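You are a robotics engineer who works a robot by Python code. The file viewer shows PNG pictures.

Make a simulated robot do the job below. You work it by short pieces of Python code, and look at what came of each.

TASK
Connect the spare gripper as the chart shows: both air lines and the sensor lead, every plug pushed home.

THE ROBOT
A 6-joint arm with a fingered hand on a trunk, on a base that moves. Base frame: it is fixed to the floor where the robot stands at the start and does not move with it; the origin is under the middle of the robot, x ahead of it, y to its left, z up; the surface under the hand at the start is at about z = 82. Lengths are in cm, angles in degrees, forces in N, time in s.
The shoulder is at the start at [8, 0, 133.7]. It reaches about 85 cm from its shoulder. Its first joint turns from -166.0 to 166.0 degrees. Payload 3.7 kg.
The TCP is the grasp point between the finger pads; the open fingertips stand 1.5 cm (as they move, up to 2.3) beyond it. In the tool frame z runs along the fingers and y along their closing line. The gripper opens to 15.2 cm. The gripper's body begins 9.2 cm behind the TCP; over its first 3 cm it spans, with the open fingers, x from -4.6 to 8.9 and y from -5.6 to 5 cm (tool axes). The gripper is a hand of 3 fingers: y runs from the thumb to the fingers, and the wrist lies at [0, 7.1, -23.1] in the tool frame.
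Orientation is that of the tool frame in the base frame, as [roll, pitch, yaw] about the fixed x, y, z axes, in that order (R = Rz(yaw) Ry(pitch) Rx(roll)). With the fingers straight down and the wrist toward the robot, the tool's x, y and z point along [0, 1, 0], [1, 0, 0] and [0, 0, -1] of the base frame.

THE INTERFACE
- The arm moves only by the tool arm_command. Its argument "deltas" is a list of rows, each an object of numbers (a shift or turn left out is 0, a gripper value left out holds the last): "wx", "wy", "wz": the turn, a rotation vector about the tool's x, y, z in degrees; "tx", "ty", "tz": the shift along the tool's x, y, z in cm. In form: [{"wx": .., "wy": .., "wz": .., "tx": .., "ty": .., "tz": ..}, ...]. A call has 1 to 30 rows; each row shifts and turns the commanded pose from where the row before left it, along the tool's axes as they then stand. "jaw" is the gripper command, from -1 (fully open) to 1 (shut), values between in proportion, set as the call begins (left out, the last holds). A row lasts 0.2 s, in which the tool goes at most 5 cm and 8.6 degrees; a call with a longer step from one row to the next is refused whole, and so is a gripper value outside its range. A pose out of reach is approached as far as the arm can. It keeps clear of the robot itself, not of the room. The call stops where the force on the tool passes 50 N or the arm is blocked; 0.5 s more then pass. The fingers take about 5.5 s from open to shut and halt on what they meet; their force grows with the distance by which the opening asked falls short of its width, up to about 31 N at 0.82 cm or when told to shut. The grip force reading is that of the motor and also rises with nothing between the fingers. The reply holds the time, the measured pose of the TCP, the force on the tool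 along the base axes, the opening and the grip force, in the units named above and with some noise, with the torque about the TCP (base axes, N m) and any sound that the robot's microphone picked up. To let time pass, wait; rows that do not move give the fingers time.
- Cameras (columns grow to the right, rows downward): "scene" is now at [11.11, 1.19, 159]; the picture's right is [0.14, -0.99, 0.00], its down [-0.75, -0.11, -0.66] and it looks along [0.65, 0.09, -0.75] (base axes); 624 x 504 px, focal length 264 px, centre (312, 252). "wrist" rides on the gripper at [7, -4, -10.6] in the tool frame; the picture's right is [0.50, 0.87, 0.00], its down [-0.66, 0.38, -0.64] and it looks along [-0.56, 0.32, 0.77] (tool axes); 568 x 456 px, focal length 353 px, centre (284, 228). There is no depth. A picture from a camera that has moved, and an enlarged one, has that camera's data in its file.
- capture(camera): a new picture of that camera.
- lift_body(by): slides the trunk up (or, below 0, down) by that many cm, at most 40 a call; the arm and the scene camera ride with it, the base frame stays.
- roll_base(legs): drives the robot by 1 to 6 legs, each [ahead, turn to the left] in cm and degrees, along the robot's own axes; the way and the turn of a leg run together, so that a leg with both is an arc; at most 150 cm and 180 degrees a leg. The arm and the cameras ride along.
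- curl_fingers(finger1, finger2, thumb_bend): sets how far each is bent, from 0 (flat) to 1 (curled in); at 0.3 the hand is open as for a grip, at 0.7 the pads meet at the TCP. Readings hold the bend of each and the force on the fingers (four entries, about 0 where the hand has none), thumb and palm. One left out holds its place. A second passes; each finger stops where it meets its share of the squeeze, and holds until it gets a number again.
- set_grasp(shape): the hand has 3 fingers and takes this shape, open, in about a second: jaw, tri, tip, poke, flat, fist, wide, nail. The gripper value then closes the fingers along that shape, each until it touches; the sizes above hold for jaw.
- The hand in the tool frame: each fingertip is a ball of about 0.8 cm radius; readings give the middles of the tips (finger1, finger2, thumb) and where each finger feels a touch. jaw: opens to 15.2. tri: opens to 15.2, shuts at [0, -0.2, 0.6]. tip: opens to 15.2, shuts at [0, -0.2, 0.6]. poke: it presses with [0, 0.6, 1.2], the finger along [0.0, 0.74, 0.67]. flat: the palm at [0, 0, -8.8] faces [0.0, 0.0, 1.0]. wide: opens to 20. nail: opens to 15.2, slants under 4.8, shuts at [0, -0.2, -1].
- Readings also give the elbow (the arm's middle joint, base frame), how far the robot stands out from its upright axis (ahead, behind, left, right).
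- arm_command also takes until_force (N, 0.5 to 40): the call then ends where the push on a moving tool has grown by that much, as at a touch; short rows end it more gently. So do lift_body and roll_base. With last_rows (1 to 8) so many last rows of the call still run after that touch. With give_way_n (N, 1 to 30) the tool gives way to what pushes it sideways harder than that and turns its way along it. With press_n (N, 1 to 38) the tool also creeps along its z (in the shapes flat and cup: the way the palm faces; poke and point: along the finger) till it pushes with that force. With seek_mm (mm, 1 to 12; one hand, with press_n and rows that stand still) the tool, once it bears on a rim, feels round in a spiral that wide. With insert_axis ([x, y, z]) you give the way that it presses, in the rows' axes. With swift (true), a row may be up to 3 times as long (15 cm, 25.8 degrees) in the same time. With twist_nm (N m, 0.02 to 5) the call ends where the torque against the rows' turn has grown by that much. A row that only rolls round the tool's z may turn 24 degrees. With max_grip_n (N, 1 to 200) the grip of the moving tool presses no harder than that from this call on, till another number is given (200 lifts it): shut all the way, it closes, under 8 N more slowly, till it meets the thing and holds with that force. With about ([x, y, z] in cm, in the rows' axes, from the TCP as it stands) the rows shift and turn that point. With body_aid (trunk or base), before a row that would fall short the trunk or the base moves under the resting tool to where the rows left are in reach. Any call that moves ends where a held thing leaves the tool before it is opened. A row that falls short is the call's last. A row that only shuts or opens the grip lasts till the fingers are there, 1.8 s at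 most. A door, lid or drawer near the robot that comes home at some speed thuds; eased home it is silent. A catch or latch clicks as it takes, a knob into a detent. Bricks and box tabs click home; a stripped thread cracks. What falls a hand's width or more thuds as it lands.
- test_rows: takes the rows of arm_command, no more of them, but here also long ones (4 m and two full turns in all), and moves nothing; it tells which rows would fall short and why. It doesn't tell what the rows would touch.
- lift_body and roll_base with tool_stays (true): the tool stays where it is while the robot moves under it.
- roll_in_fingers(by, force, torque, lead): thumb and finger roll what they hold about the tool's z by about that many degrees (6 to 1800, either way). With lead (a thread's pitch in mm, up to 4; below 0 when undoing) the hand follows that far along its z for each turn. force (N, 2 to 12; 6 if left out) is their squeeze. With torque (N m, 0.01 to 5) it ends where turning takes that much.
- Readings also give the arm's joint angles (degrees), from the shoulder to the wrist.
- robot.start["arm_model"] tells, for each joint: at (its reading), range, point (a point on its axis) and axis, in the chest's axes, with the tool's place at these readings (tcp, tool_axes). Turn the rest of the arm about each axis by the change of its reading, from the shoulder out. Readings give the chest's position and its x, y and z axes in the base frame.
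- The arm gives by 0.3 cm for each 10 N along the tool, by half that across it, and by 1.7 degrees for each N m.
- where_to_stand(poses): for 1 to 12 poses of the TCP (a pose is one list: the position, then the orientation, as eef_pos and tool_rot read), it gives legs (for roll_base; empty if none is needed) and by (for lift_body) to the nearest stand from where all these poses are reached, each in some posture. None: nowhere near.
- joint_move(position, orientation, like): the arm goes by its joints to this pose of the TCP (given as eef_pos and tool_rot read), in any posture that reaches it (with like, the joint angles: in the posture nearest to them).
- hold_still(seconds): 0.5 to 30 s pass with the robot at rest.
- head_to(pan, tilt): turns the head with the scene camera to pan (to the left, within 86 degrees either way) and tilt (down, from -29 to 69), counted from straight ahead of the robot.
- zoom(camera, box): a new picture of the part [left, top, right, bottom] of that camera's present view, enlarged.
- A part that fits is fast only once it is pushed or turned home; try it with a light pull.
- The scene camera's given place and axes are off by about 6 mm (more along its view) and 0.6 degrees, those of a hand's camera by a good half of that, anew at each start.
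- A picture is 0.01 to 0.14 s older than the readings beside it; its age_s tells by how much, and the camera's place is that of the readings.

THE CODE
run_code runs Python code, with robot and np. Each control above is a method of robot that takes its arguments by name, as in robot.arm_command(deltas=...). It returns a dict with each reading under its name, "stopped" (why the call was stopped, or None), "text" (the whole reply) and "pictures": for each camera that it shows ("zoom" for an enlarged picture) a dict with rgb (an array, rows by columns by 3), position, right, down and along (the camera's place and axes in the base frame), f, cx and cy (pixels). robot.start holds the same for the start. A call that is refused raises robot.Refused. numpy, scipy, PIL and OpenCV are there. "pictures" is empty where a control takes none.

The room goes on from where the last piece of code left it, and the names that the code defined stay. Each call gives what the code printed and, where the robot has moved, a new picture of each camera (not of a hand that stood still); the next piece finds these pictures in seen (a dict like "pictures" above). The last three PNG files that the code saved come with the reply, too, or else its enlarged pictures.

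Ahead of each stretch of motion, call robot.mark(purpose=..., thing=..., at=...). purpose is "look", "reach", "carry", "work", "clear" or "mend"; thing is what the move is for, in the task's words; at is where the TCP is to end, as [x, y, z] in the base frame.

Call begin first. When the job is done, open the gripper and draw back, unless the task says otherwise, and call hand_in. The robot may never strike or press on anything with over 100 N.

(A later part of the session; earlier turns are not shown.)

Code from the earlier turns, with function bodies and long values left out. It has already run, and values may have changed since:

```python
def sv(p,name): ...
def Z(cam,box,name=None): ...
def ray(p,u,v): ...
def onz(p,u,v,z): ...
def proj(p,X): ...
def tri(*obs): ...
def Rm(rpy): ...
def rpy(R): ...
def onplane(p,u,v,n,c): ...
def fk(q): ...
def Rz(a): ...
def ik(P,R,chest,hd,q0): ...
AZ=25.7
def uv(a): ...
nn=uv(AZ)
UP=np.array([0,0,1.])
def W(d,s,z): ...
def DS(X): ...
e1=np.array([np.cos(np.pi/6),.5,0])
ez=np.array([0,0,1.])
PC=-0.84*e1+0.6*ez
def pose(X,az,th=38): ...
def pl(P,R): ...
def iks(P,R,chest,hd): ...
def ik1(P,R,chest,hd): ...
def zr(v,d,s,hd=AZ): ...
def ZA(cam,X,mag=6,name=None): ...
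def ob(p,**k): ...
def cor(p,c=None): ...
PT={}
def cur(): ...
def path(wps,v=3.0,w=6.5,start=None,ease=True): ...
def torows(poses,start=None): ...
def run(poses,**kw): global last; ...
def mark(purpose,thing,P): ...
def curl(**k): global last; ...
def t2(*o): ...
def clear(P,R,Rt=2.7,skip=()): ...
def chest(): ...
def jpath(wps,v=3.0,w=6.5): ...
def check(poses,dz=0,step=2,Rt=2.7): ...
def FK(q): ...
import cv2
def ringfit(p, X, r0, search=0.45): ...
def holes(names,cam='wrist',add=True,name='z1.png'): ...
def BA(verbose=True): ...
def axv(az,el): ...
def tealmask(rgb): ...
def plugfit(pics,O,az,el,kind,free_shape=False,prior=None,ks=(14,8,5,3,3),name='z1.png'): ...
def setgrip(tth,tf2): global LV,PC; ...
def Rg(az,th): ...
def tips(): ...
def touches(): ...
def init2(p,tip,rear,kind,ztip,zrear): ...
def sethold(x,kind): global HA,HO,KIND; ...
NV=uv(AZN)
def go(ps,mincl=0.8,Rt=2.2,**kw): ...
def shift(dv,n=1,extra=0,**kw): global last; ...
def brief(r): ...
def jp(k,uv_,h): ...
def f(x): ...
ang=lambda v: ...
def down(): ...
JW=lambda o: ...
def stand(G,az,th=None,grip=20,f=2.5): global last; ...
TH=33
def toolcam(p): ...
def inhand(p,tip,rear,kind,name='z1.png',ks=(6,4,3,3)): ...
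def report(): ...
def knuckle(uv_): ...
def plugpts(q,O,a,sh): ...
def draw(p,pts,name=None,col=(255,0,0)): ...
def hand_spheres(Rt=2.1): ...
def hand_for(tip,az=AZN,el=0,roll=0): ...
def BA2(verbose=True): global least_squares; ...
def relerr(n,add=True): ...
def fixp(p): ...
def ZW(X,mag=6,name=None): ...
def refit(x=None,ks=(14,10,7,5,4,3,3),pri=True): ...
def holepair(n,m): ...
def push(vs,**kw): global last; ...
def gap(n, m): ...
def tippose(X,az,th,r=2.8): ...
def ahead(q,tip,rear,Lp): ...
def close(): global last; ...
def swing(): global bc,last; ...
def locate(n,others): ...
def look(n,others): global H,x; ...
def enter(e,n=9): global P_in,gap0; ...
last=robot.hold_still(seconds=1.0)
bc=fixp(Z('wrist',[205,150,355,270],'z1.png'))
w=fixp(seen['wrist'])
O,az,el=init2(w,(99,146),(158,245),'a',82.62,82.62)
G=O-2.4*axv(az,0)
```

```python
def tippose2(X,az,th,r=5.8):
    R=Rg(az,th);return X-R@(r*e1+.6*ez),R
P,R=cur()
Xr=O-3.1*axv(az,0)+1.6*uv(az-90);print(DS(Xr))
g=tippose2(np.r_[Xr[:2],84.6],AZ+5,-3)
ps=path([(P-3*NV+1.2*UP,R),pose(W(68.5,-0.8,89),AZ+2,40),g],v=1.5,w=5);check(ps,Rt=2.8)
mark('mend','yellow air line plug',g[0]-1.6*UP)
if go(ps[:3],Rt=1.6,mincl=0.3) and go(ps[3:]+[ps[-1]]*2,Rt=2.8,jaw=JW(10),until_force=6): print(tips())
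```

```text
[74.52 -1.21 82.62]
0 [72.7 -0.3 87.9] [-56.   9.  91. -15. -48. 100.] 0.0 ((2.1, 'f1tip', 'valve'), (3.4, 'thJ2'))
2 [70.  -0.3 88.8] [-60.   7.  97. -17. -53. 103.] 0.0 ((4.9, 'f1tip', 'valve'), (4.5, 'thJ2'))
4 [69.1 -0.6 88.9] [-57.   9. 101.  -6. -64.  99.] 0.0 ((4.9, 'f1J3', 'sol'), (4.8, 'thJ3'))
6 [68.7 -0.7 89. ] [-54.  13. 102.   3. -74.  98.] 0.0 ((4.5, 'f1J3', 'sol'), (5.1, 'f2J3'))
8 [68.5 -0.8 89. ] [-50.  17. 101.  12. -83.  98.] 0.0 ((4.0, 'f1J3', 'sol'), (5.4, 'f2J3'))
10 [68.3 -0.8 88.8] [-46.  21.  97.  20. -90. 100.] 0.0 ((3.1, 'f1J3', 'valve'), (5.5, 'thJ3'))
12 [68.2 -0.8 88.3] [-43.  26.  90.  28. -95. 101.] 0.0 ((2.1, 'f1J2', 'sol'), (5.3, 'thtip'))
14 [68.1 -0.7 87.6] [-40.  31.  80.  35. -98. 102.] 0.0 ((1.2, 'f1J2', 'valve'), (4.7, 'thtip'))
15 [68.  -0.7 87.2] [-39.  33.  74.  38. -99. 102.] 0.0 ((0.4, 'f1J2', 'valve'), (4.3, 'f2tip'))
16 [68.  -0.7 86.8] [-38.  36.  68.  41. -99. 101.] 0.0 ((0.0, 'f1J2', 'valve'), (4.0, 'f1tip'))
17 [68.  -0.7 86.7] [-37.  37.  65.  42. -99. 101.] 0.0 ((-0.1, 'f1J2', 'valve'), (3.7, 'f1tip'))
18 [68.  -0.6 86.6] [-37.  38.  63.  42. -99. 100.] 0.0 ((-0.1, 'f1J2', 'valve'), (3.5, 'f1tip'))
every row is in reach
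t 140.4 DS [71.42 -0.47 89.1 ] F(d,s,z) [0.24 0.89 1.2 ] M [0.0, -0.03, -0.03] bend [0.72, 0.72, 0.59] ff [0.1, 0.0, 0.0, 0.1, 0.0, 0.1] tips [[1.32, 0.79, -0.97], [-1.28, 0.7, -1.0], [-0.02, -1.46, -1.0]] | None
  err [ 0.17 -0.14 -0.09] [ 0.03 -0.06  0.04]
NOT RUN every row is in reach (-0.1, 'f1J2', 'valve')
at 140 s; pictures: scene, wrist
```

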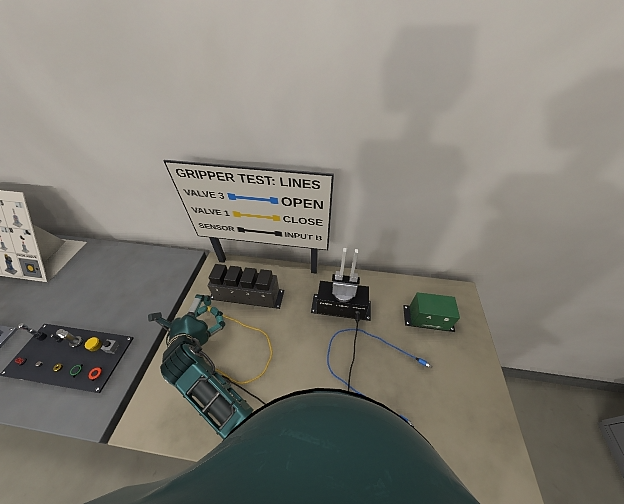

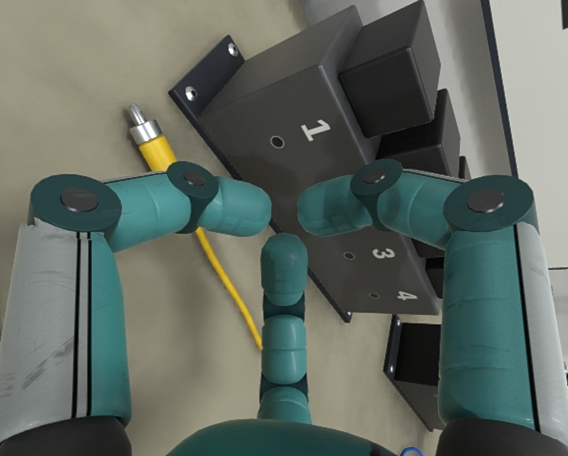

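```python
g=tippose2(np.r_[Xr[:2],84.6],AZ+5,-3,6.8)
ps=path([pose(W(67.6,-0.8,89),AZ+2,36),g],v=1.5,w=4.5);check(ps,Rt=2.7,step=4)
if go(ps+[ps[-1]]*2,Rt=2.7,jaw=JW(12),until_force=6): print(tips());yp=fixp(Z('wrist',[330,60,568,251],'z1.png'))
```

```text
0 [69.9 -0.5 88.8] [-59.   8.  97. -14. -55. 102.] 0.0 ((4.9, 'f1J3', 'sol'), (4.6, 'thJ3'))
4 [68.2 -0.7 89. ] [-54.  12. 103.   3. -74.  99.] 0.0 ((5.0, 'f1J3', 'sol'), (5.2, 'thJ3'))
8 [67.5 -0.8 88.9] [-48.  20.  99.  18. -89. 101.] 0.0 ((4.2, 'f1J3', 'valve'), (5.6, 'f2J3'))
12 [67.1 -0.7 88. ] [-42.  28.  86.  33. -97. 103.] 0.0 ((2.6, 'f1J2', 'sol'), (5.0, 'f2tip'))
16 [67.  -0.6 86.7] [ -38.   35.   68.   42. -100.  102.] 0.0 ((1.0, 'f1J2', 'valve'), (3.7, 'f1tip'))
17 [67.  -0.6 86.6] [ -37.   36.   67.   42. -100.  102.] 0.0 ((1.0, 'f1J2', 'valve'), (3.6, 'f1tip'))
every row is in reach
t 144.5 DS [67.76 -0.67 85.59] F(d,s,z) [-0.    0.28 -0.35] M [0.02, -0.03, -0.01] bend [0.38, 0.39, 0.4] ff [0.0, 0.1, 0.0, 0.0, 0.0, 0.0] tips [[5.87, 3.36, 0.65], [-5.92, 3.39, 0.61], [-0.02, -6.78, 0.67]] | None
  err [-0.02 -0.05  0.03] [0.23 0.21 0.05]
[[74.45 -1.29 84.58]
 [64.84  5.51 85.13]
 [63.82 -6.21 85.13]]
at 145 s; pictures: scene, wrist, z1.png
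```

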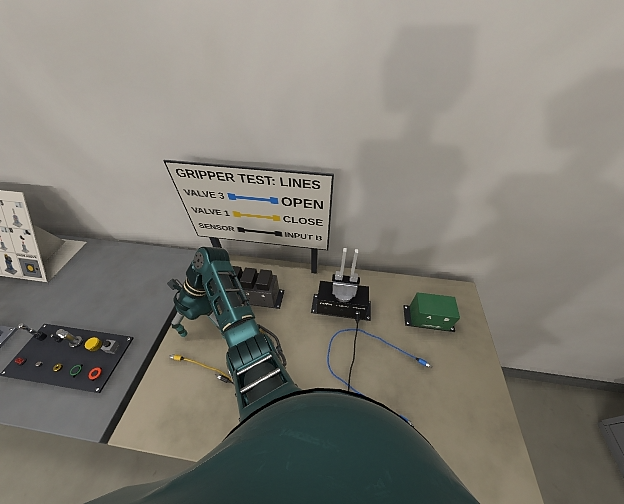

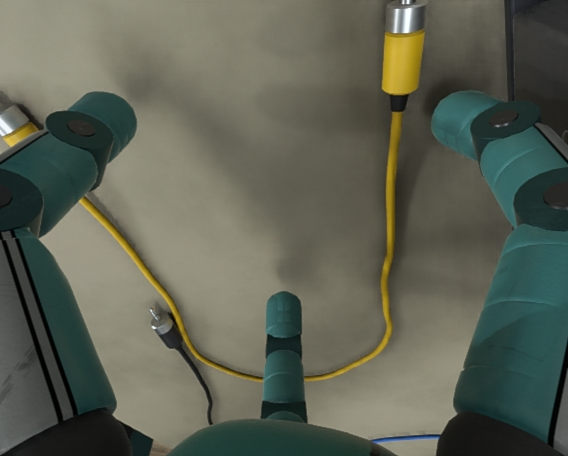

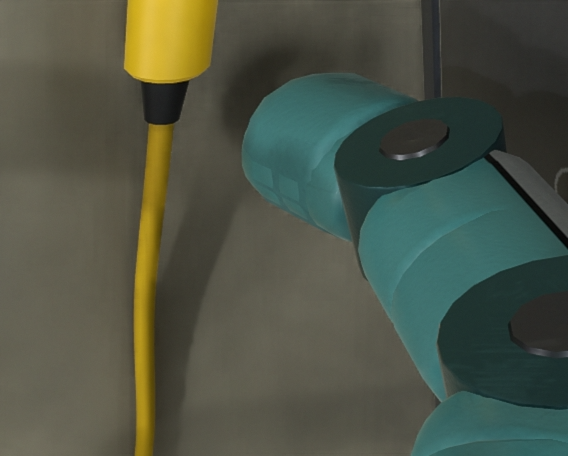

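```python
w=fixp(seen['wrist']);Xe=DS(onz(cor(w),398,109,82.62));print(Xe,DS(onz(cor(w),404,30,82.62)))
t0=tips()[0];dv=W(Xe[0]+1.55-t0[0],Xe[1]-0.15-t0[1],83.12-t0[2]);print(DS(dv))
push([dv*.45,dv*.35,dv*.2],until_force=4);print(tips())
if tips()[0,2]<83.35:
    shift(-4.0*nn,n=7,until_force=8);print(tips())
```

```text
[72.88 -1.55 82.62] [73.68 -4.2  82.62]
[-0.02 -0.41 -1.46]
t 145.6 DS [67.61 -1.09 84.02] F(d,s,z) [ 0.35 -0.27  1.5 ] M [-0.01, 0.03, 0.0] bend [0.38, 0.39, 0.4] ff [0.1, 0.0, 0.0, 0.0, 0.1, 0.0] tips [[5.87, 3.36, 0.65], [-5.92, 3.39, 0.61], [-0.02, -6.78, 0.67]] | None
  moved [-0.15 -0.42 -1.57]
[[74.3  -1.71 83.01]
 [64.68  5.09 83.58]
 [63.67 -6.63 83.55]]
t 147.6 DS [63.73 -1.01 84.13] F(d,s,z) [-0.31 -0.04  0.4 ] M [0.01, -0.01, 0.01] bend [0.38, 0.39, 0.4] ff [0.0, 0.0, 0.1, 0.0, 0.1, 0.0] tips [[5.83, 3.37, 0.68], [-5.92, 3.39, 0.61], [-0.02, -6.78, 0.67]] | None
[[70.4  -1.6  83.09]
 [60.81  5.17 83.69]
 [59.79 -6.55 83.65]]
at 148 s; pictures: scene, wrist
```

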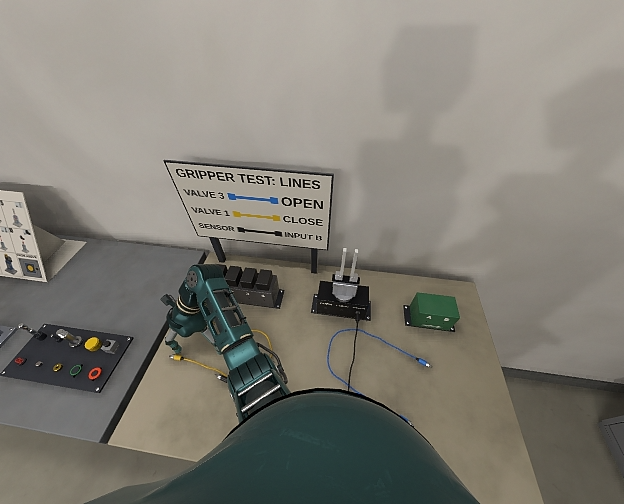

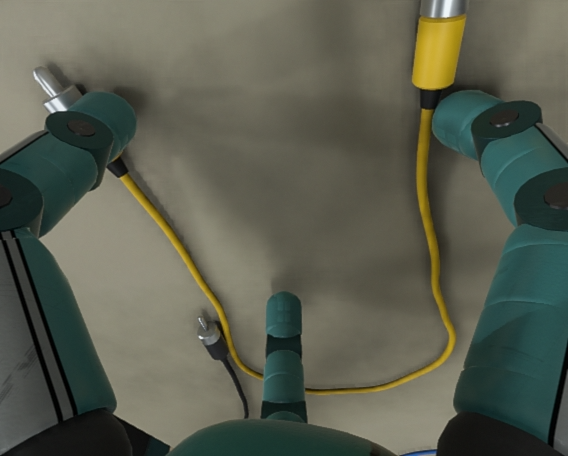

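```python
w=fixp(seen['wrist']);B_=onz(cor(w),428,107,82.62);A_=onz(cor(w),443,10,82.62);print(DS(A_),DS(B_))
az=np.degrees(np.arctan2(*(A_-B_)[1::-1]));O=B_+3.55*uv(az);print(DS(O),az-AZ)
y2t=onz(cor(w),39,72,82.62);y2e=onz(cor(w),123,175,82.62);print('y2',DS(y2t),DS(y2e),'b2',DS(onz(cor(w),201,317,82.62)))
G=O-2.45*uv(az);P,R=cur();print(clear(*pose(G+UP*.45,az,33),2.07))
ps=path([(P+1.7*UP,R),pose(W(66.5,-1.5,89.5),AZ+20,10),pose(G+UP*5,az-15,27),pose(G+UP*1.8,az,33)],v=1.2,w=4.5);check(ps,Rt=2.1,step=3)
mark('reach','yellow air line plug',ps[-1][0]-1.5*UP)
if go(ps,Rt=2.1,jaw=JW(2.5),max_grip_n=20):
    print(tips());yp=fixp(Z('wrist',[205,120,367,250],'z1.png'))
```

```text
[70.58 -5.03 82.62] [69.68 -2.27 82.62]
[70.78 -5.65 82.62] 72.05435883362739
y2 [58.   -8.69 82.62] [57.8  -4.3  82.62] b2 [55.15  5.51 82.62]
((1.8, 'f2J2', 'valve'), (-0.2, 'f2J3'))
0 [63.  -0.9 85.8] [ -41.   30.   76.   42. -100.  107.] 0.0 ((5.6, 'f1J2', 'valve'), (2.8, 'f1tip'))
3 [64.4 -1.1 88.7] [ -41.   32.   80.   40. -105.  103.] 0.0 ((4.8, 'f1J2', 'valve'), (5.8, 'f2tip'))
6 [66.7 -1.5 89.5] [ -41.   32.   81.   38. -107.   91.] 0.0 ((4.1, 'f1J2', 'sol'), (6.6, 'f2tip'))
9 [68.3 -2.3 89.2] [ -41.   33.   79.   37. -109.   75.] 0.0 ((3.9, 'f1J3', 'valve'), (6.3, 'f2tip'))
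12 [69.6 -3.  88.5] [ -40.   34.   75.   36. -109.   60.] 0.0 ((4.1, 'f1J3', 'valve'), (5.6, 'thJ3'))
15 [70.  -3.3 87.5] [ -38.   34.   72.   36. -111.   43.] 0.0 ((3.1, 'f2J2', 'valve'), (4.4, 'f2J3'))
18 [70.  -3.3 85.1] [ -36.   34.   66.   35. -109.   26.] 0.0 ((2.0, 'f2J2', 'valve'), (1.9, 'thJ3'))
20 [70.  -3.3 84.4] [ -36.   34.   64.   34. -108.   22.] 0.0 ((1.8, 'f2J2', 'valve'), (1.2, 'thJ3'))
every row is in reach
t 152.3 DS [70.44 -4.51 84.06] F(d,s,z) [ 0.39 -1.03 -0.4 ] M [-0.01, 0.0, 0.01] bend [0.7, 0.7, 0.55] ff [0.0, 0.0, 0.1, 0.0, 0.0, 0.0] tips [[1.79, 0.9, -1.01], [-1.73, 1.03, -0.95], [0.05, -2.12, -1.02]] | None
  err [ 0.04 -0.01  0.06] [ 0.05  0.03 -0.1 ]
[[70.68 -5.61 86.  ]
 [71.7  -2.69 84.32]
 [68.24 -3.74 84.36]]
at 152 s; pictures: scene, wrist, z1.png
```

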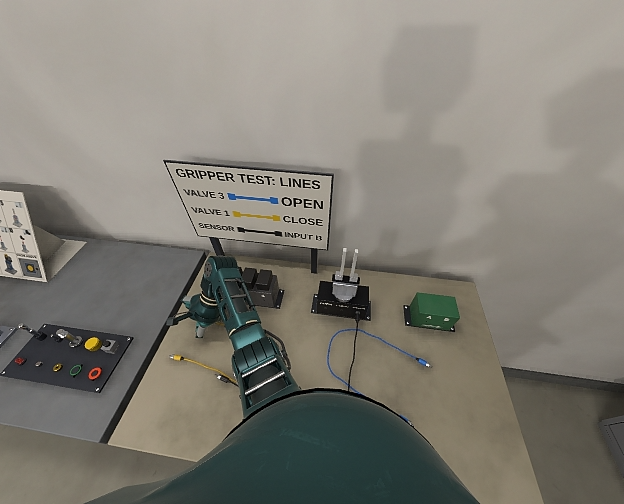

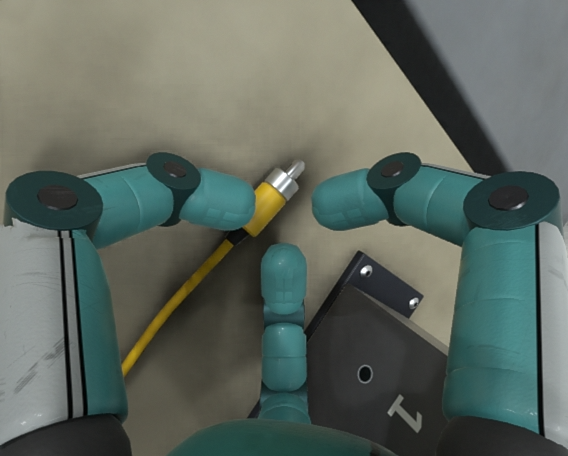

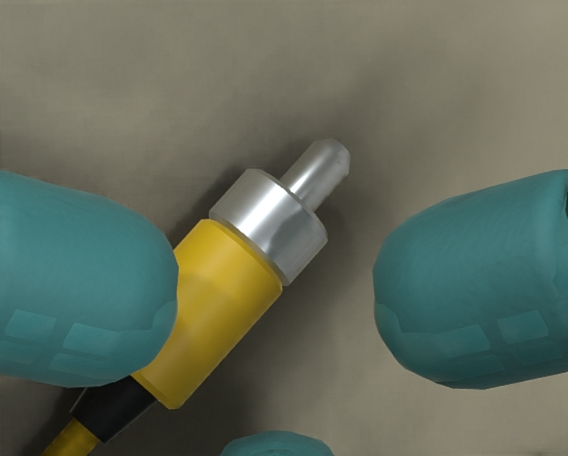

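```python
O,az,el=init2(yp,(339,147),(88,428),'a',82.62,82.62);print(DS(O),az-AZ)
G=O-2.45*axv(az,0)
stand(G,az)
yq=fixp(Z('wrist',[205,140,367,270],'z1.png'))
```

```text
len 4.5056782501670725
[70.6  -5.75 82.62] 79.24662356381937
t 155.1 DS [70.31 -4.64 82.8 ] F(d,s,z) [-0.04  0.38  2.15] M [-0.06, -0.02, 0.03] bend [0.7, 0.7, 0.55] ff [0.1, 1.4, 0.0, 0.1, 1.1, 0.0] tips [[1.79, 0.9, -1.01], [-1.73, 1.03, -0.95], [0.05, -2.12, -1.02]] | None
  extra {'touch': [None, [-4.13, 1.93, -0.88], [-0.32, -4.53, -0.89]]}
[[70.4  -5.76 84.74]
 [71.79 -3.   83.06]
 [68.22 -3.6  83.1 ]] [None, array([73.49, -1.33, 82.1 ]), array([66.12, -2.77, 82.16])]
at 155 s; pictures: scene, wrist, z1.png
```

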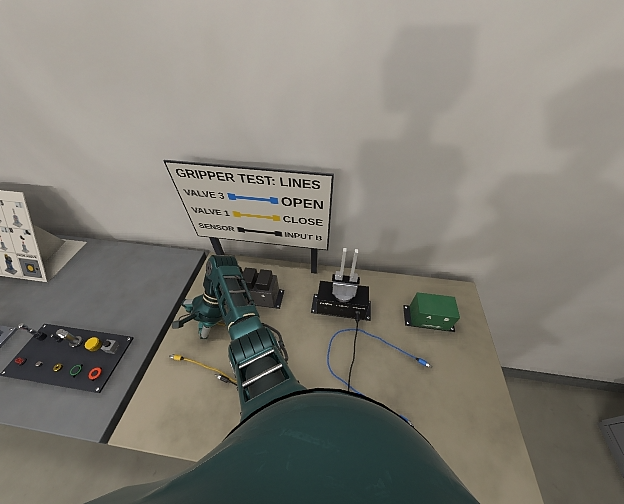

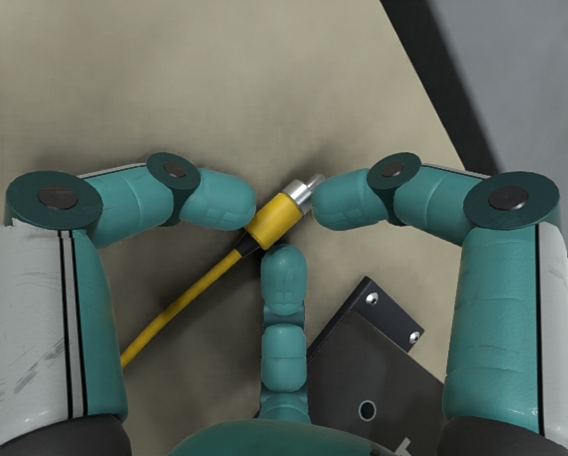

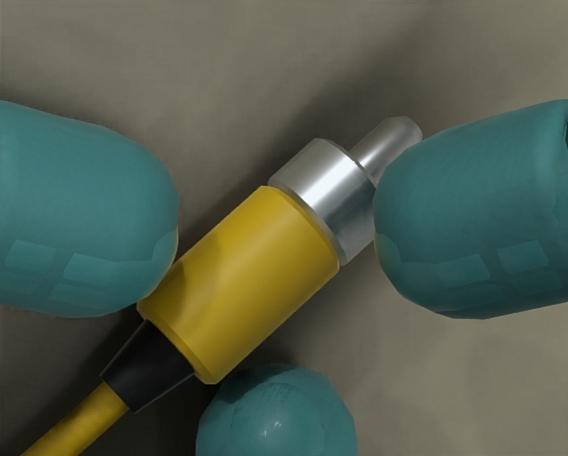

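```python
def lift(az,dyaw,dv=0*UP):
    P,R=cur();X=P+R@PC
    ps=path([pose(X+UP*1.1,az+dyaw*.03,TH),pose(X+UP*3.3+dv,az+dyaw,TH+6)],v=.8,w=5,ease=False)
    r=go(ps,Rt=1.6);Z('wrist',[205,140,367,270],'z0.png')
    return r and min(last['finger forces'][1],last['finger forces'][4])>0.5
def stroke():
    global last,bc
    last=robot.arm_command(deltas=[{}]*3,jaw=1.0,max_grip_n=20);brief(last)
    if min(last['finger forces'][1],last['finger forces'][4])<6: print('weak');return
    curl(finger1=0.8)
    bc=fixp(Z('wrist',[205,150,355,270],'z1.png'))
close()
mark('carry','yellow air line plug to valve 1',PT['v1']-5*NV)
if lift(az,-20,-1.5*nn): stroke()
```

```text
t 156.8 DS [70.36 -4.58 82.62] F(d,s,z) [ 0.05 -0.06  2.63] M [-0.01, -0.11, 0.01] bend [0.74, 0.73, 0.58] ff [1.2, 7.4, 0.0, 0.0, 3.6, 0.1] tips [[1.06, 0.57, -1.27], [-1.19, 0.67, -0.99], [0.02, -1.57, -1.08]] | None
  extra {'touch': [[0.52, 0.29, -0.54], [-0.97, 0.03, -0.7], [-0.44, -0.99, -0.84]]}
1.41 5.6 [[70.38 -4.9  84.34]
 [71.3  -3.26 83.07]
 [68.78 -3.62 83.1 ]] [array([70.39, -4.78, 83.4 ]), array([70.66, -3.43, 82.75]), array([69.51, -3.53, 82.84])]
t 158.5 DS [69.17 -4.5  85.95] F(d,s,z) [-0.38  1.26  0.5 ] M [0.01, -0.02, 0.01] bend [0.74, 0.72, 0.59] ff [0.1, 2.6, 0.0, 0.0, 2.4, 0.1] tips [[1.09, 0.59, -1.18], [-1.27, 0.71, -1.06], [-0.02, -1.43, -1.03]] | None
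  extra {'touch': [None, [-0.97, 0.14, -0.59], [-0.27, -0.87, -0.71]]}
  err [-0.11 -0.04 -0.1 ] [-0.43  0.08 -0.07]
t 159.7 DS [69.17 -4.5  85.93] F(d,s,z) [-0.2  -0.04  0.12] M [-0.01, -0.01, 0.02] bend [0.78, 0.72, 0.59] ff [5.5, 12.8, 0.0, 0.0, 12.8, 0.1] tips [[0.46, 0.31, -1.62], [-1.24, 0.68, -0.98], [0.0, -1.39, -1.03]] | None
  extra {'touch': [[-0.22, -0.08, -0.99], [-1.01, 0.01, -0.33], [-0.44, -0.9, -0.38]]}
t 160.7 DS [69.17 -4.5  85.93] F(d,s,z) [0.04 0.02 0.02] M [-0.03, 0.0, 0.02] bend [0.8, 0.72, 0.59] ff [8.3, 11.3, 0.0, 0.1, 11.5, 0.0] tips [[0.04, -0.03, -1.66], [-1.35, 0.77, -0.83], [0.0, -1.39, -1.03]] | None
  extra {'touch': [[-0.59, -0.31, -1.12], [-1.16, 0.06, -0.18], [-0.5, -0.92, -0.3]]}
at 161 s; pictures: scene, wrist, z0.png, z1.png
```

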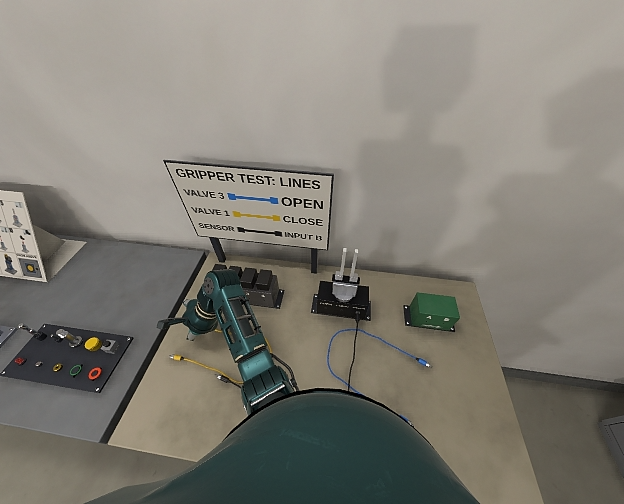

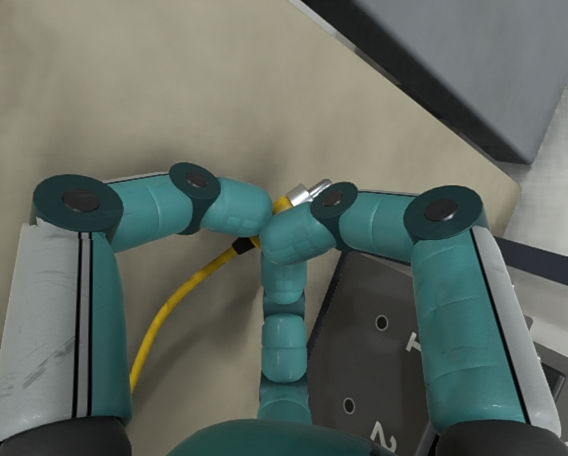

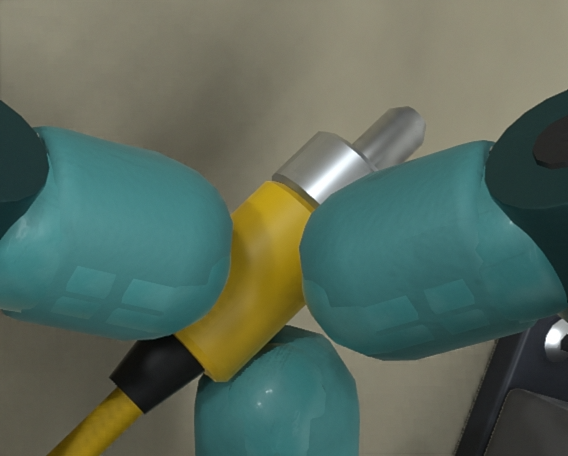

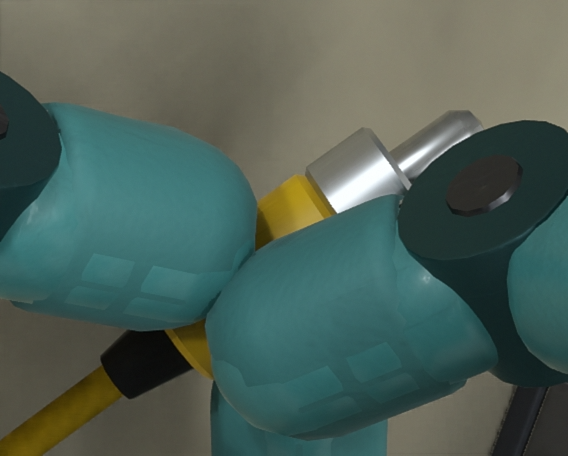

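```python
P,R=cur();X=P+R@PC;az=az-14;G=np.r_[X[:2],82.62]
mark('mend','yellow air line plug',G)
stand(G,az,th=32)
last=robot.arm_command(deltas=[{}]*2,jaw=JW(2.2),press_n=2,insert_axis=down());brief(last);print(tips())
yq=fixp(Z('wrist',[205,140,367,270],'z1.png'))
```

```text
t 163.6 DS [69.1  -4.61 82.77] F(d,s,z) [-0.02 -0.01  1.89] M [-0.04, 0.0, -0.01] bend [0.8, 0.72, 0.59] ff [9.9, 11.5, 0.1, 0.0, 11.6, 0.1] tips [[0.04, -0.03, -1.66], [-1.35, 0.77, -0.83], [0.0, -1.39, -1.03]] | None
  extra {'touch': [[-0.6, -0.31, -1.02], [-1.01, 0.06, -0.2], [-0.51, -0.93, -0.32]]}
[[68.7  -3.84 84.19]
 [69.86 -3.04 83.06]
 [67.54 -4.08 83.27]] [array([68.67, -3.58, 83.27]), array([69.27, -3.63, 82.49]), array([68.21, -3.98, 82.56])]
t 165.2 DS [68.99 -4.47 82.65] F(d,s,z) [ 0.14 -0.04  1.34] M [-0.07, -0.1, 0.04] bend [0.71, 0.69, 0.56] ff [0.0, 2.2, 0.0, 0.0, 0.0, 0.0] tips [[1.68, 0.93, -1.02], [-1.91, 1.12, -0.99], [-0.01, -1.9, -0.86]] | None
  extra {'touch': [None, [-4.23, 1.96, -0.82], None]}
[[69.4  -5.47 84.54]
 [70.14 -2.35 82.91]
 [66.97 -4.   82.86]]
at 165 s; pictures: scene, wrist, z1.png
```

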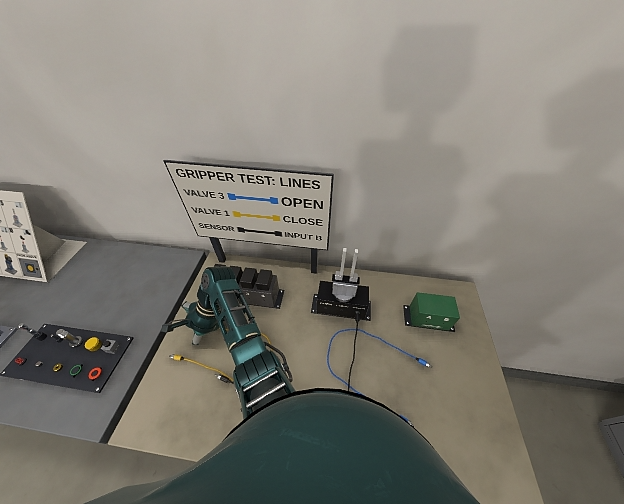

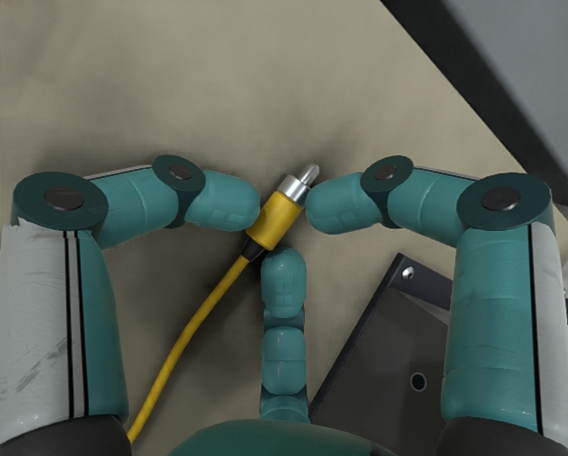

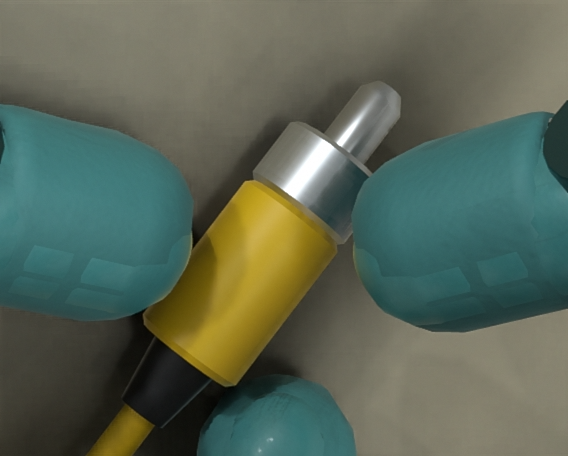

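```python
O,az,el=init2(yq,(388,89),(143,414),'a',82.62,82.62);print(DS(O),az-AZ)
G=O-2.4*axv(az,0);P,R=cur();print(DS(G-P-R@PC))
ps=path([pose(G+UP*.68,az,TH)],v=.3,w=4,ease=False);ps=[(p+UP*.12*(i<len(ps)-1),r) for i,(p,r) in enumerate(ps)]
run(ps)
last=robot.arm_command(deltas=[{}]*3,press_n=2.5,insert_axis=down());brief(last)
yq=fixp(Z('wrist',[205,140,367,270],'z2.png'))
close()
mark('carry','yellow air line plug to valve 1',PT['v1']-5*NV)
if lift(az,-3,-1.0*nn):
    curl(finger1=0.8)
    bc=fixp(Z('wrist',[205,150,355,270],'z1.png'))
```

```text
len 4.458418694068666
[69.1  -5.67 82.62] 78.7464814367681
[ 0.15  0.04 -0.47]
t 166.3 DS [68.96 -4.63 82.91] F(d,s,z) [0.05 0.36 0.1 ] M [0.02, -0.01, -0.01] bend [0.7, 0.7, 0.57] ff [0.0, 0.0, 0.0, 0.1, 0.0, 0.1] tips [[1.73, 0.95, -0.96], [-1.73, 1.05, -1.02], [-0.01, -1.9, -0.86]] | None
  err [ 0.09 -0.1   0.03] [-0.09  0.15 -0.3 ]
t 167.4 DS [68.97 -4.49 82.72] F(d,s,z) [-0.02 -0.25  1.02] M [-0.06, -0.03, 0.01] bend [0.7, 0.71, 0.57] ff [0.0, 2.5, 0.0, 0.0, 0.6, 0.0] tips [[1.73, 0.95, -0.96], [-1.55, 0.89, -1.01], [-0.01, -1.9, -0.86]] | None
  extra {'touch': [None, [-4.04, 1.82, -0.91], [-0.42, -4.38, -0.82]]}
t 168.9 DS [68.93 -4.52 82.56] F(d,s,z) [-0.25 -0.04  2.94] M [-0.06, -0.14, -0.01] bend [0.74, 0.73, 0.58] ff [0.5, 7.5, 0.1, 0.0, 3.8, 0.0] tips [[1.18, 0.58, -1.33], [-1.2, 0.74, -1.17], [0.03, -1.49, -1.11]] | None
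  extra {'touch': [[0.64, 0.16, -0.5], [-1.02, 0.04, -0.7], [-0.39, -1.04, -0.85]]}
1.48 7.3 [[68.92 -4.92 84.39]
 [69.91 -3.1  83.18]
 [67.41 -3.61 83.11]] [array([68.81, -4.82, 83.32]), array([69.24, -3.33, 82.68]), array([68.  , -3.51, 82.81])]
t 170.5 DS [67.88 -4.54 85.87] F(d,s,z) [-0.22  0.45 -0.8 ] M [-0.01, 0.0, -0.02] bend [0.74, 0.72, 0.58] ff [0.3, 2.7, 0.0, 0.0, 2.5, 0.0] tips [[1.14, 0.61, -1.2], [-1.25, 0.7, -1.12], [-0.02, -1.47, -1.0]] | None
  extra {'touch': [[0.6, 0.19, -0.4], [-1.05, 0.1, -0.77], [-0.45, -1.01, -0.76]]}
  err [-0.12  0.   -0.13] [0.16 0.23 0.27]
t 171.6 DS [67.89 -4.55 85.85] F(d,s,z) [ 0.13 -0.05 -0.33] M [-0.02, 0.0, 0.01] bend [0.75, 0.72, 0.58] ff [1.8, 3.4, 0.0, 0.1, 3.3, 0.0] tips [[0.4, 0.25, -0.72], [-1.27, 0.8, -0.98], [0.0, -1.55, -1.01]] | None
  extra {'touch': [[-0.13, -0.09, 0.01], [-1.07, 0.11, -0.41], [-0.55, -1.08, -0.28]]}
at 172 s; pictures: scene, wrist, z2.png, z0.png, z1.png
```

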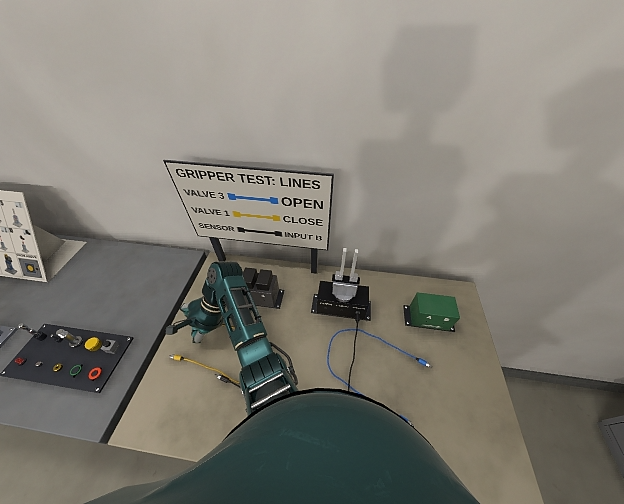

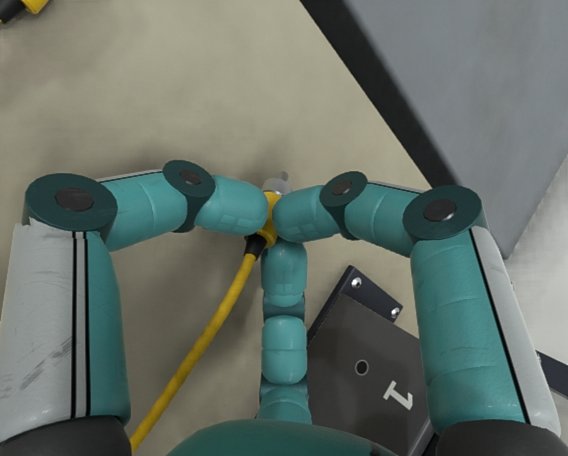

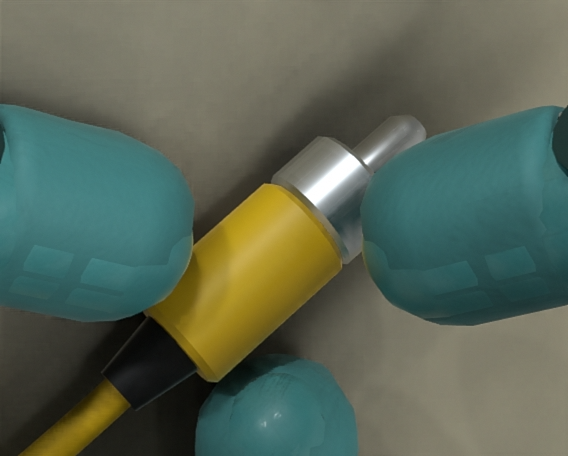

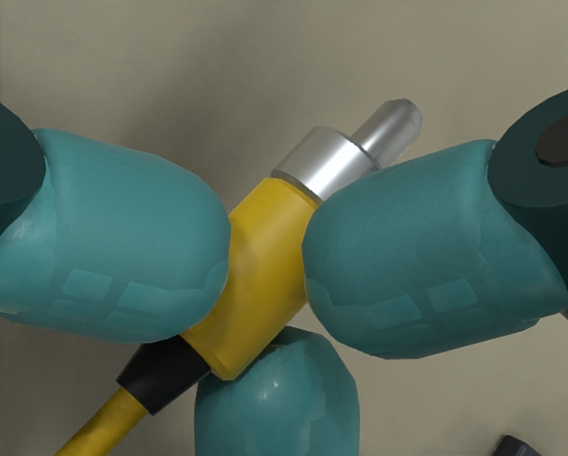

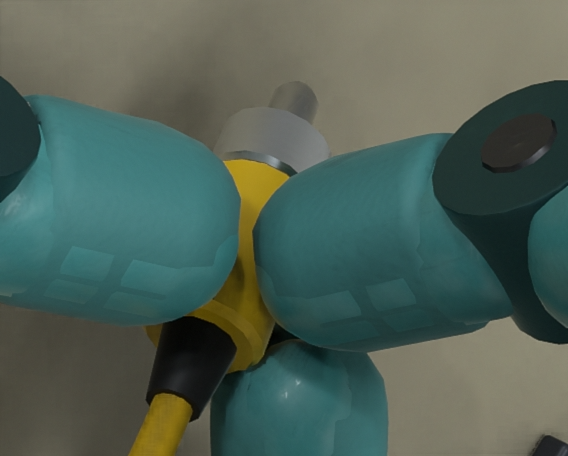

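```python
def lock(g=14):
    global last,bc
    last=robot.arm_command(deltas=[{}]*3,jaw=1.0,max_grip_n=g);brief(last)
    bc=fixp(Z('wrist',[205,150,355,270],'z1.png'))
lock()
```

```text
t 173.2 DS [67.88 -4.54 85.86] F(d,s,z) [ 0.05  0.2  -0.11] M [0.02, -0.05, -0.02] bend [0.76, 0.74, 0.89] ff [0.0, 0.0, 0.0, 0.0, 0.2, 0.0] tips [[0.52, 0.29, -0.88], [-0.82, 0.39, -0.94], [0.0, -0.86, -0.85]] | None
at 173 s; pictures: scene, wrist, z1.png
```

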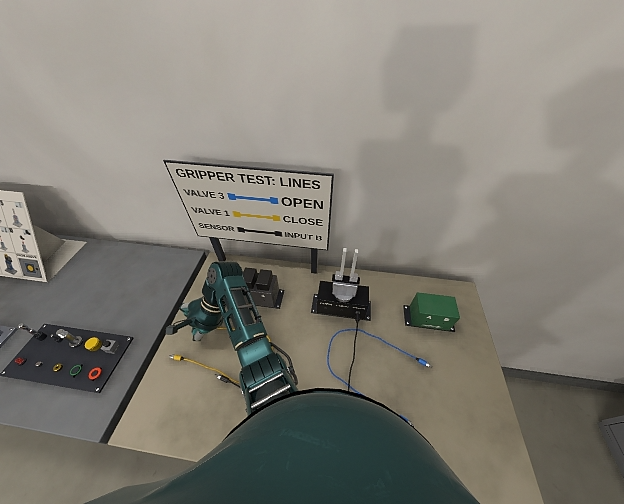

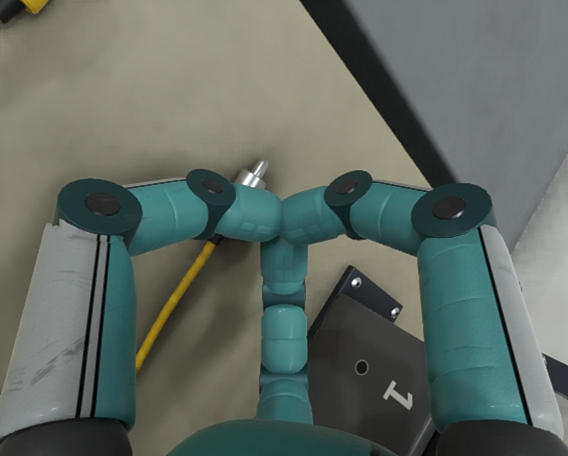

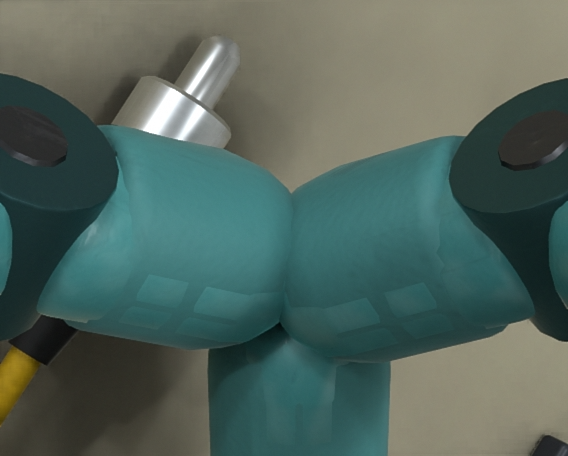

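```python
O,az,el=init2(bc,(226,42),(30,352),'a',82.62,82.62);print(DS(O),az-AZ)
G=O-2.05*axv(az,0)
mark('mend','yellow air line plug',G)
ps=path([pose(G+UP*1.8,az,TH)],v=.35,w=1.5,ease=False);check(ps,Rt=2.1,step=5)
if go(ps,Rt=2.1,jaw=JW(2.5),max_grip_n=20):
    print(tips());yp=fixp(Z('wrist',[195,125,357,255],'z1.png'))
```

```text
len 4.42263281537086
[67.72 -5.43 82.62] 90.99563432452518
0 [67.6 -3.3 86. ] [ -36.   29.   74.   38. -112.   18.] 0.0 ((3.8, 'f2J2', 'valve'), (2.6, 'f2J3'))
5 [67.7 -3.3 85.2] [ -36.   33.   66.   34. -114.   11.] 0.0 ((3.1, 'f2J2', 'valve'), (1.9, 'thJ3'))
9 [67.7 -3.4 84.6] [ -37.   37.   59.   31. -115.    5.] 0.09 ((2.7, 'f2J2', 'valve'), (1.3, 'f2J3'))
10 [67.8 -3.4 84.4] [ -37.   38.   56.   30. -115.    4.] 0.1 ((2.6, 'f2J2', 'valve'), (1.2, 'thJ3'))
every row is in reach
t 175.9 DS [67.89 -4.64 84.02] F(d,s,z) [ 0.67 -0.23 -1.4 ] M [-0.03, 0.01, 0.0] bend [0.69, 0.69, 0.56] ff [0.0, 0.0, 0.0, 0.0, 0.0, 0.0] tips [[1.8, 1.1, -1.05], [-1.78, 1.01, -1.02], [-0.05, -2.09, -1.03]] | None
  err [ 0.15 -0.02  0.02] [-0.3   0.35 -0.21]
[[67.94 -5.84 86.05]
 [69.67 -3.24 84.3 ]
 [66.12 -3.14 84.31]]
at 176 s; pictures: scene, wrist, z1.png
```

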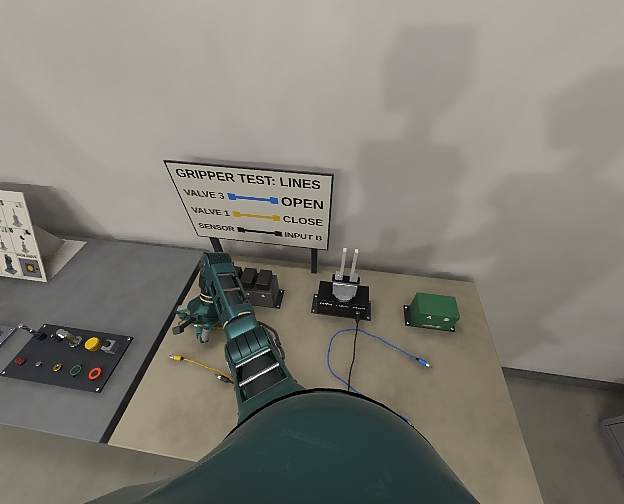

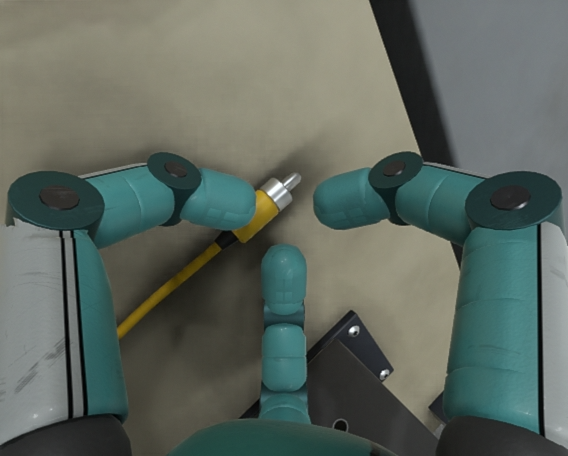

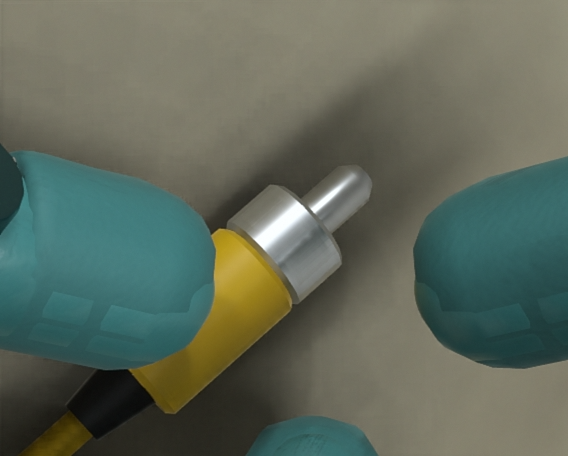

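```python
O,az,el=init2(yp,(364,173),(81,422),'a',82.62,82.62);print(DS(O),az-AZ)
G=O-2.05*axv(az,0)
stand(G,az)
yq=fixp(Z('wrist',[205,140,367,270],'z2.png'))
def yellow_edge(p,hue):
    # front edge of the coloured body along the plug's image axis, in px
    h=cv2.cvtColor(p['rgb'].astype(np.uint8),cv2.COLOR_RGB2HSV);m=(np.abs(h[...,0].astype(int)-hue)<8)&(h[...,1]>140)&(h[...,2]>50)
    m=cv2.morphologyEx(m.astype(np.uint8),cv2.MORPH_OPEN,np.ones((9,9)));v,u=np.nonzero(m)
    return np.percentile((u-250)*.74-(v-200)*.673,99.5)
print('front edge px (0 is 2.17 cm, 92 px per cm)',yellow_edge(yq,24))
```

```text
len 4.500794817688449
[67.83 -5.44 82.62] 90.32329927194297
t 177.8 DS [67.78 -4.62 82.78] F(d,s,z) [0.28 0.06 1.24] M [-0.04, -0.04, 0.0] bend [0.69, 0.69, 0.56] ff [0.0, 1.2, 0.0, 0.0, 1.2, 0.0] tips [[1.8, 1.1, -1.05], [-1.78, 1.01, -1.02], [-0.05, -2.09, -1.03]] | None
  extra {'touch': [None, [-4.03, 1.89, -0.78], [-0.45, -4.47, -0.86]]}
[[67.83 -5.82 84.81]
 [69.55 -3.21 83.07]
 [66.   -3.14 83.05]] [None, array([71.44, -2.08, 82.05]), array([64.15, -1.94, 82.07])]
front edge px (0 is 2.17 cm, 92 px per cm) -4.112229999999999
at 178 s; pictures: scene, wrist, z2.png
```

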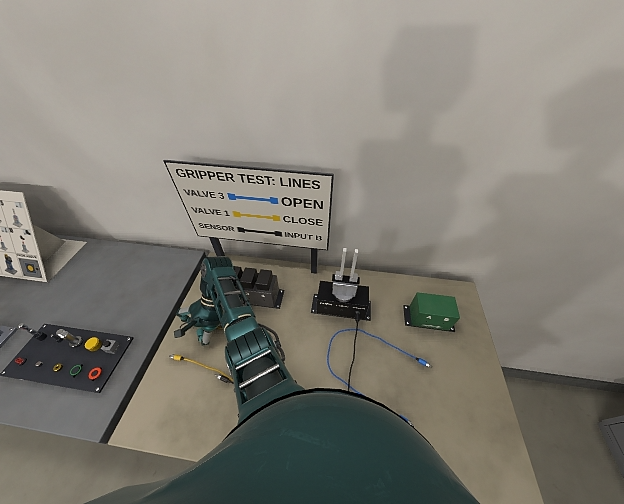

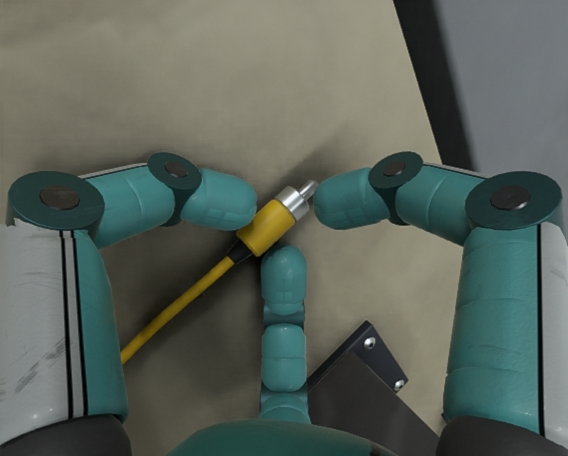

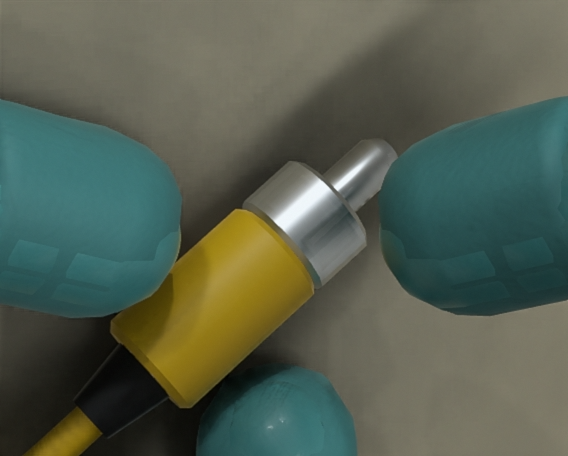

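```python
def lift(az,dyaw,dv=0*UP,h=2.9,th=46):
    P,R=cur();X=P+R@PC
    ps=path([pose(X+UP*1.0,az+dyaw*.1,TH+1),pose(X+UP*h+dv,az+dyaw,th)],v=.8,w=4,ease=False)
    r=go(ps,Rt=1.6);Z('wrist',[205,140,367,270],'z0.png')
    return r and min(last['finger forces'][1],last['finger forces'][4])>0.5
close()
mark('carry','yellow air line plug to valve 1',PT['v1']-5*NV)
if lift(az,-14):
    curl(finger1=0.8)
    bc=fixp(Z('wrist',[205,150,355,270],'z1.png'))
```

```text
t 179.7 DS [67.8  -4.64 82.64] F(d,s,z) [0.04 0.25 2.96] M [-0.02, -0.13, 0.03] bend [0.75, 0.73, 0.58] ff [1.8, 8.5, 0.0, 0.0, 5.3, 0.1] tips [[0.9, 0.5, -1.29], [-1.16, 0.63, -1.1], [-0.03, -1.5, -1.03]] | None
  extra {'touch': [[0.42, 0.21, -0.65], [-0.97, -0.05, -0.52], [-0.37, -1.05, -0.61]]}
1.39 6.3 [[67.77 -4.8  84.28]
 [68.93 -3.47 83.2 ]
 [66.52 -3.42 83.07]] [array([67.76, -4.68, 83.44]), array([68.25, -3.63, 82.61]), array([67.08, -3.59, 82.69])]
t 181.3 DS [68.09 -4.6  85.7 ] F(d,s,z) [-0.14 -0.4   0.  ] M [0.05, -0.05, -0.03] bend [0.74, 0.72, 0.59] ff [0.4, 2.8, 0.1, 0.0, 2.4, 0.0] tips [[0.95, 0.6, -1.17], [-1.23, 0.71, -0.97], [0.01, -1.55, -0.95]] | None
  extra {'touch': [[0.54, 0.16, -0.39], [-1.07, -0.07, -0.49], [-0.37, -0.97, -1.02]]}
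  err [-0.02  0.07 -0.13] [0.18 0.2  0.03]
t 182.2 DS [68.1  -4.62 85.69] F(d,s,z) [0.02 0.34 0.  ] M [0.0, -0.04, -0.01] bend [0.75, 0.72, 0.58] ff [3.0, 3.7, 0.1, 0.0, 3.8, 0.0] tips [[0.36, 0.25, -0.6], [-1.37, 0.74, -1.09], [0.05, -1.58, -0.96]] | None
  extra {'touch': [[-0.13, -0.14, 0.06], [-1.12, 0.1, -0.26], [-0.42, -1.1, -0.17]]}
at 182 s; pictures: scene, wrist, z0.png, z1.png
```

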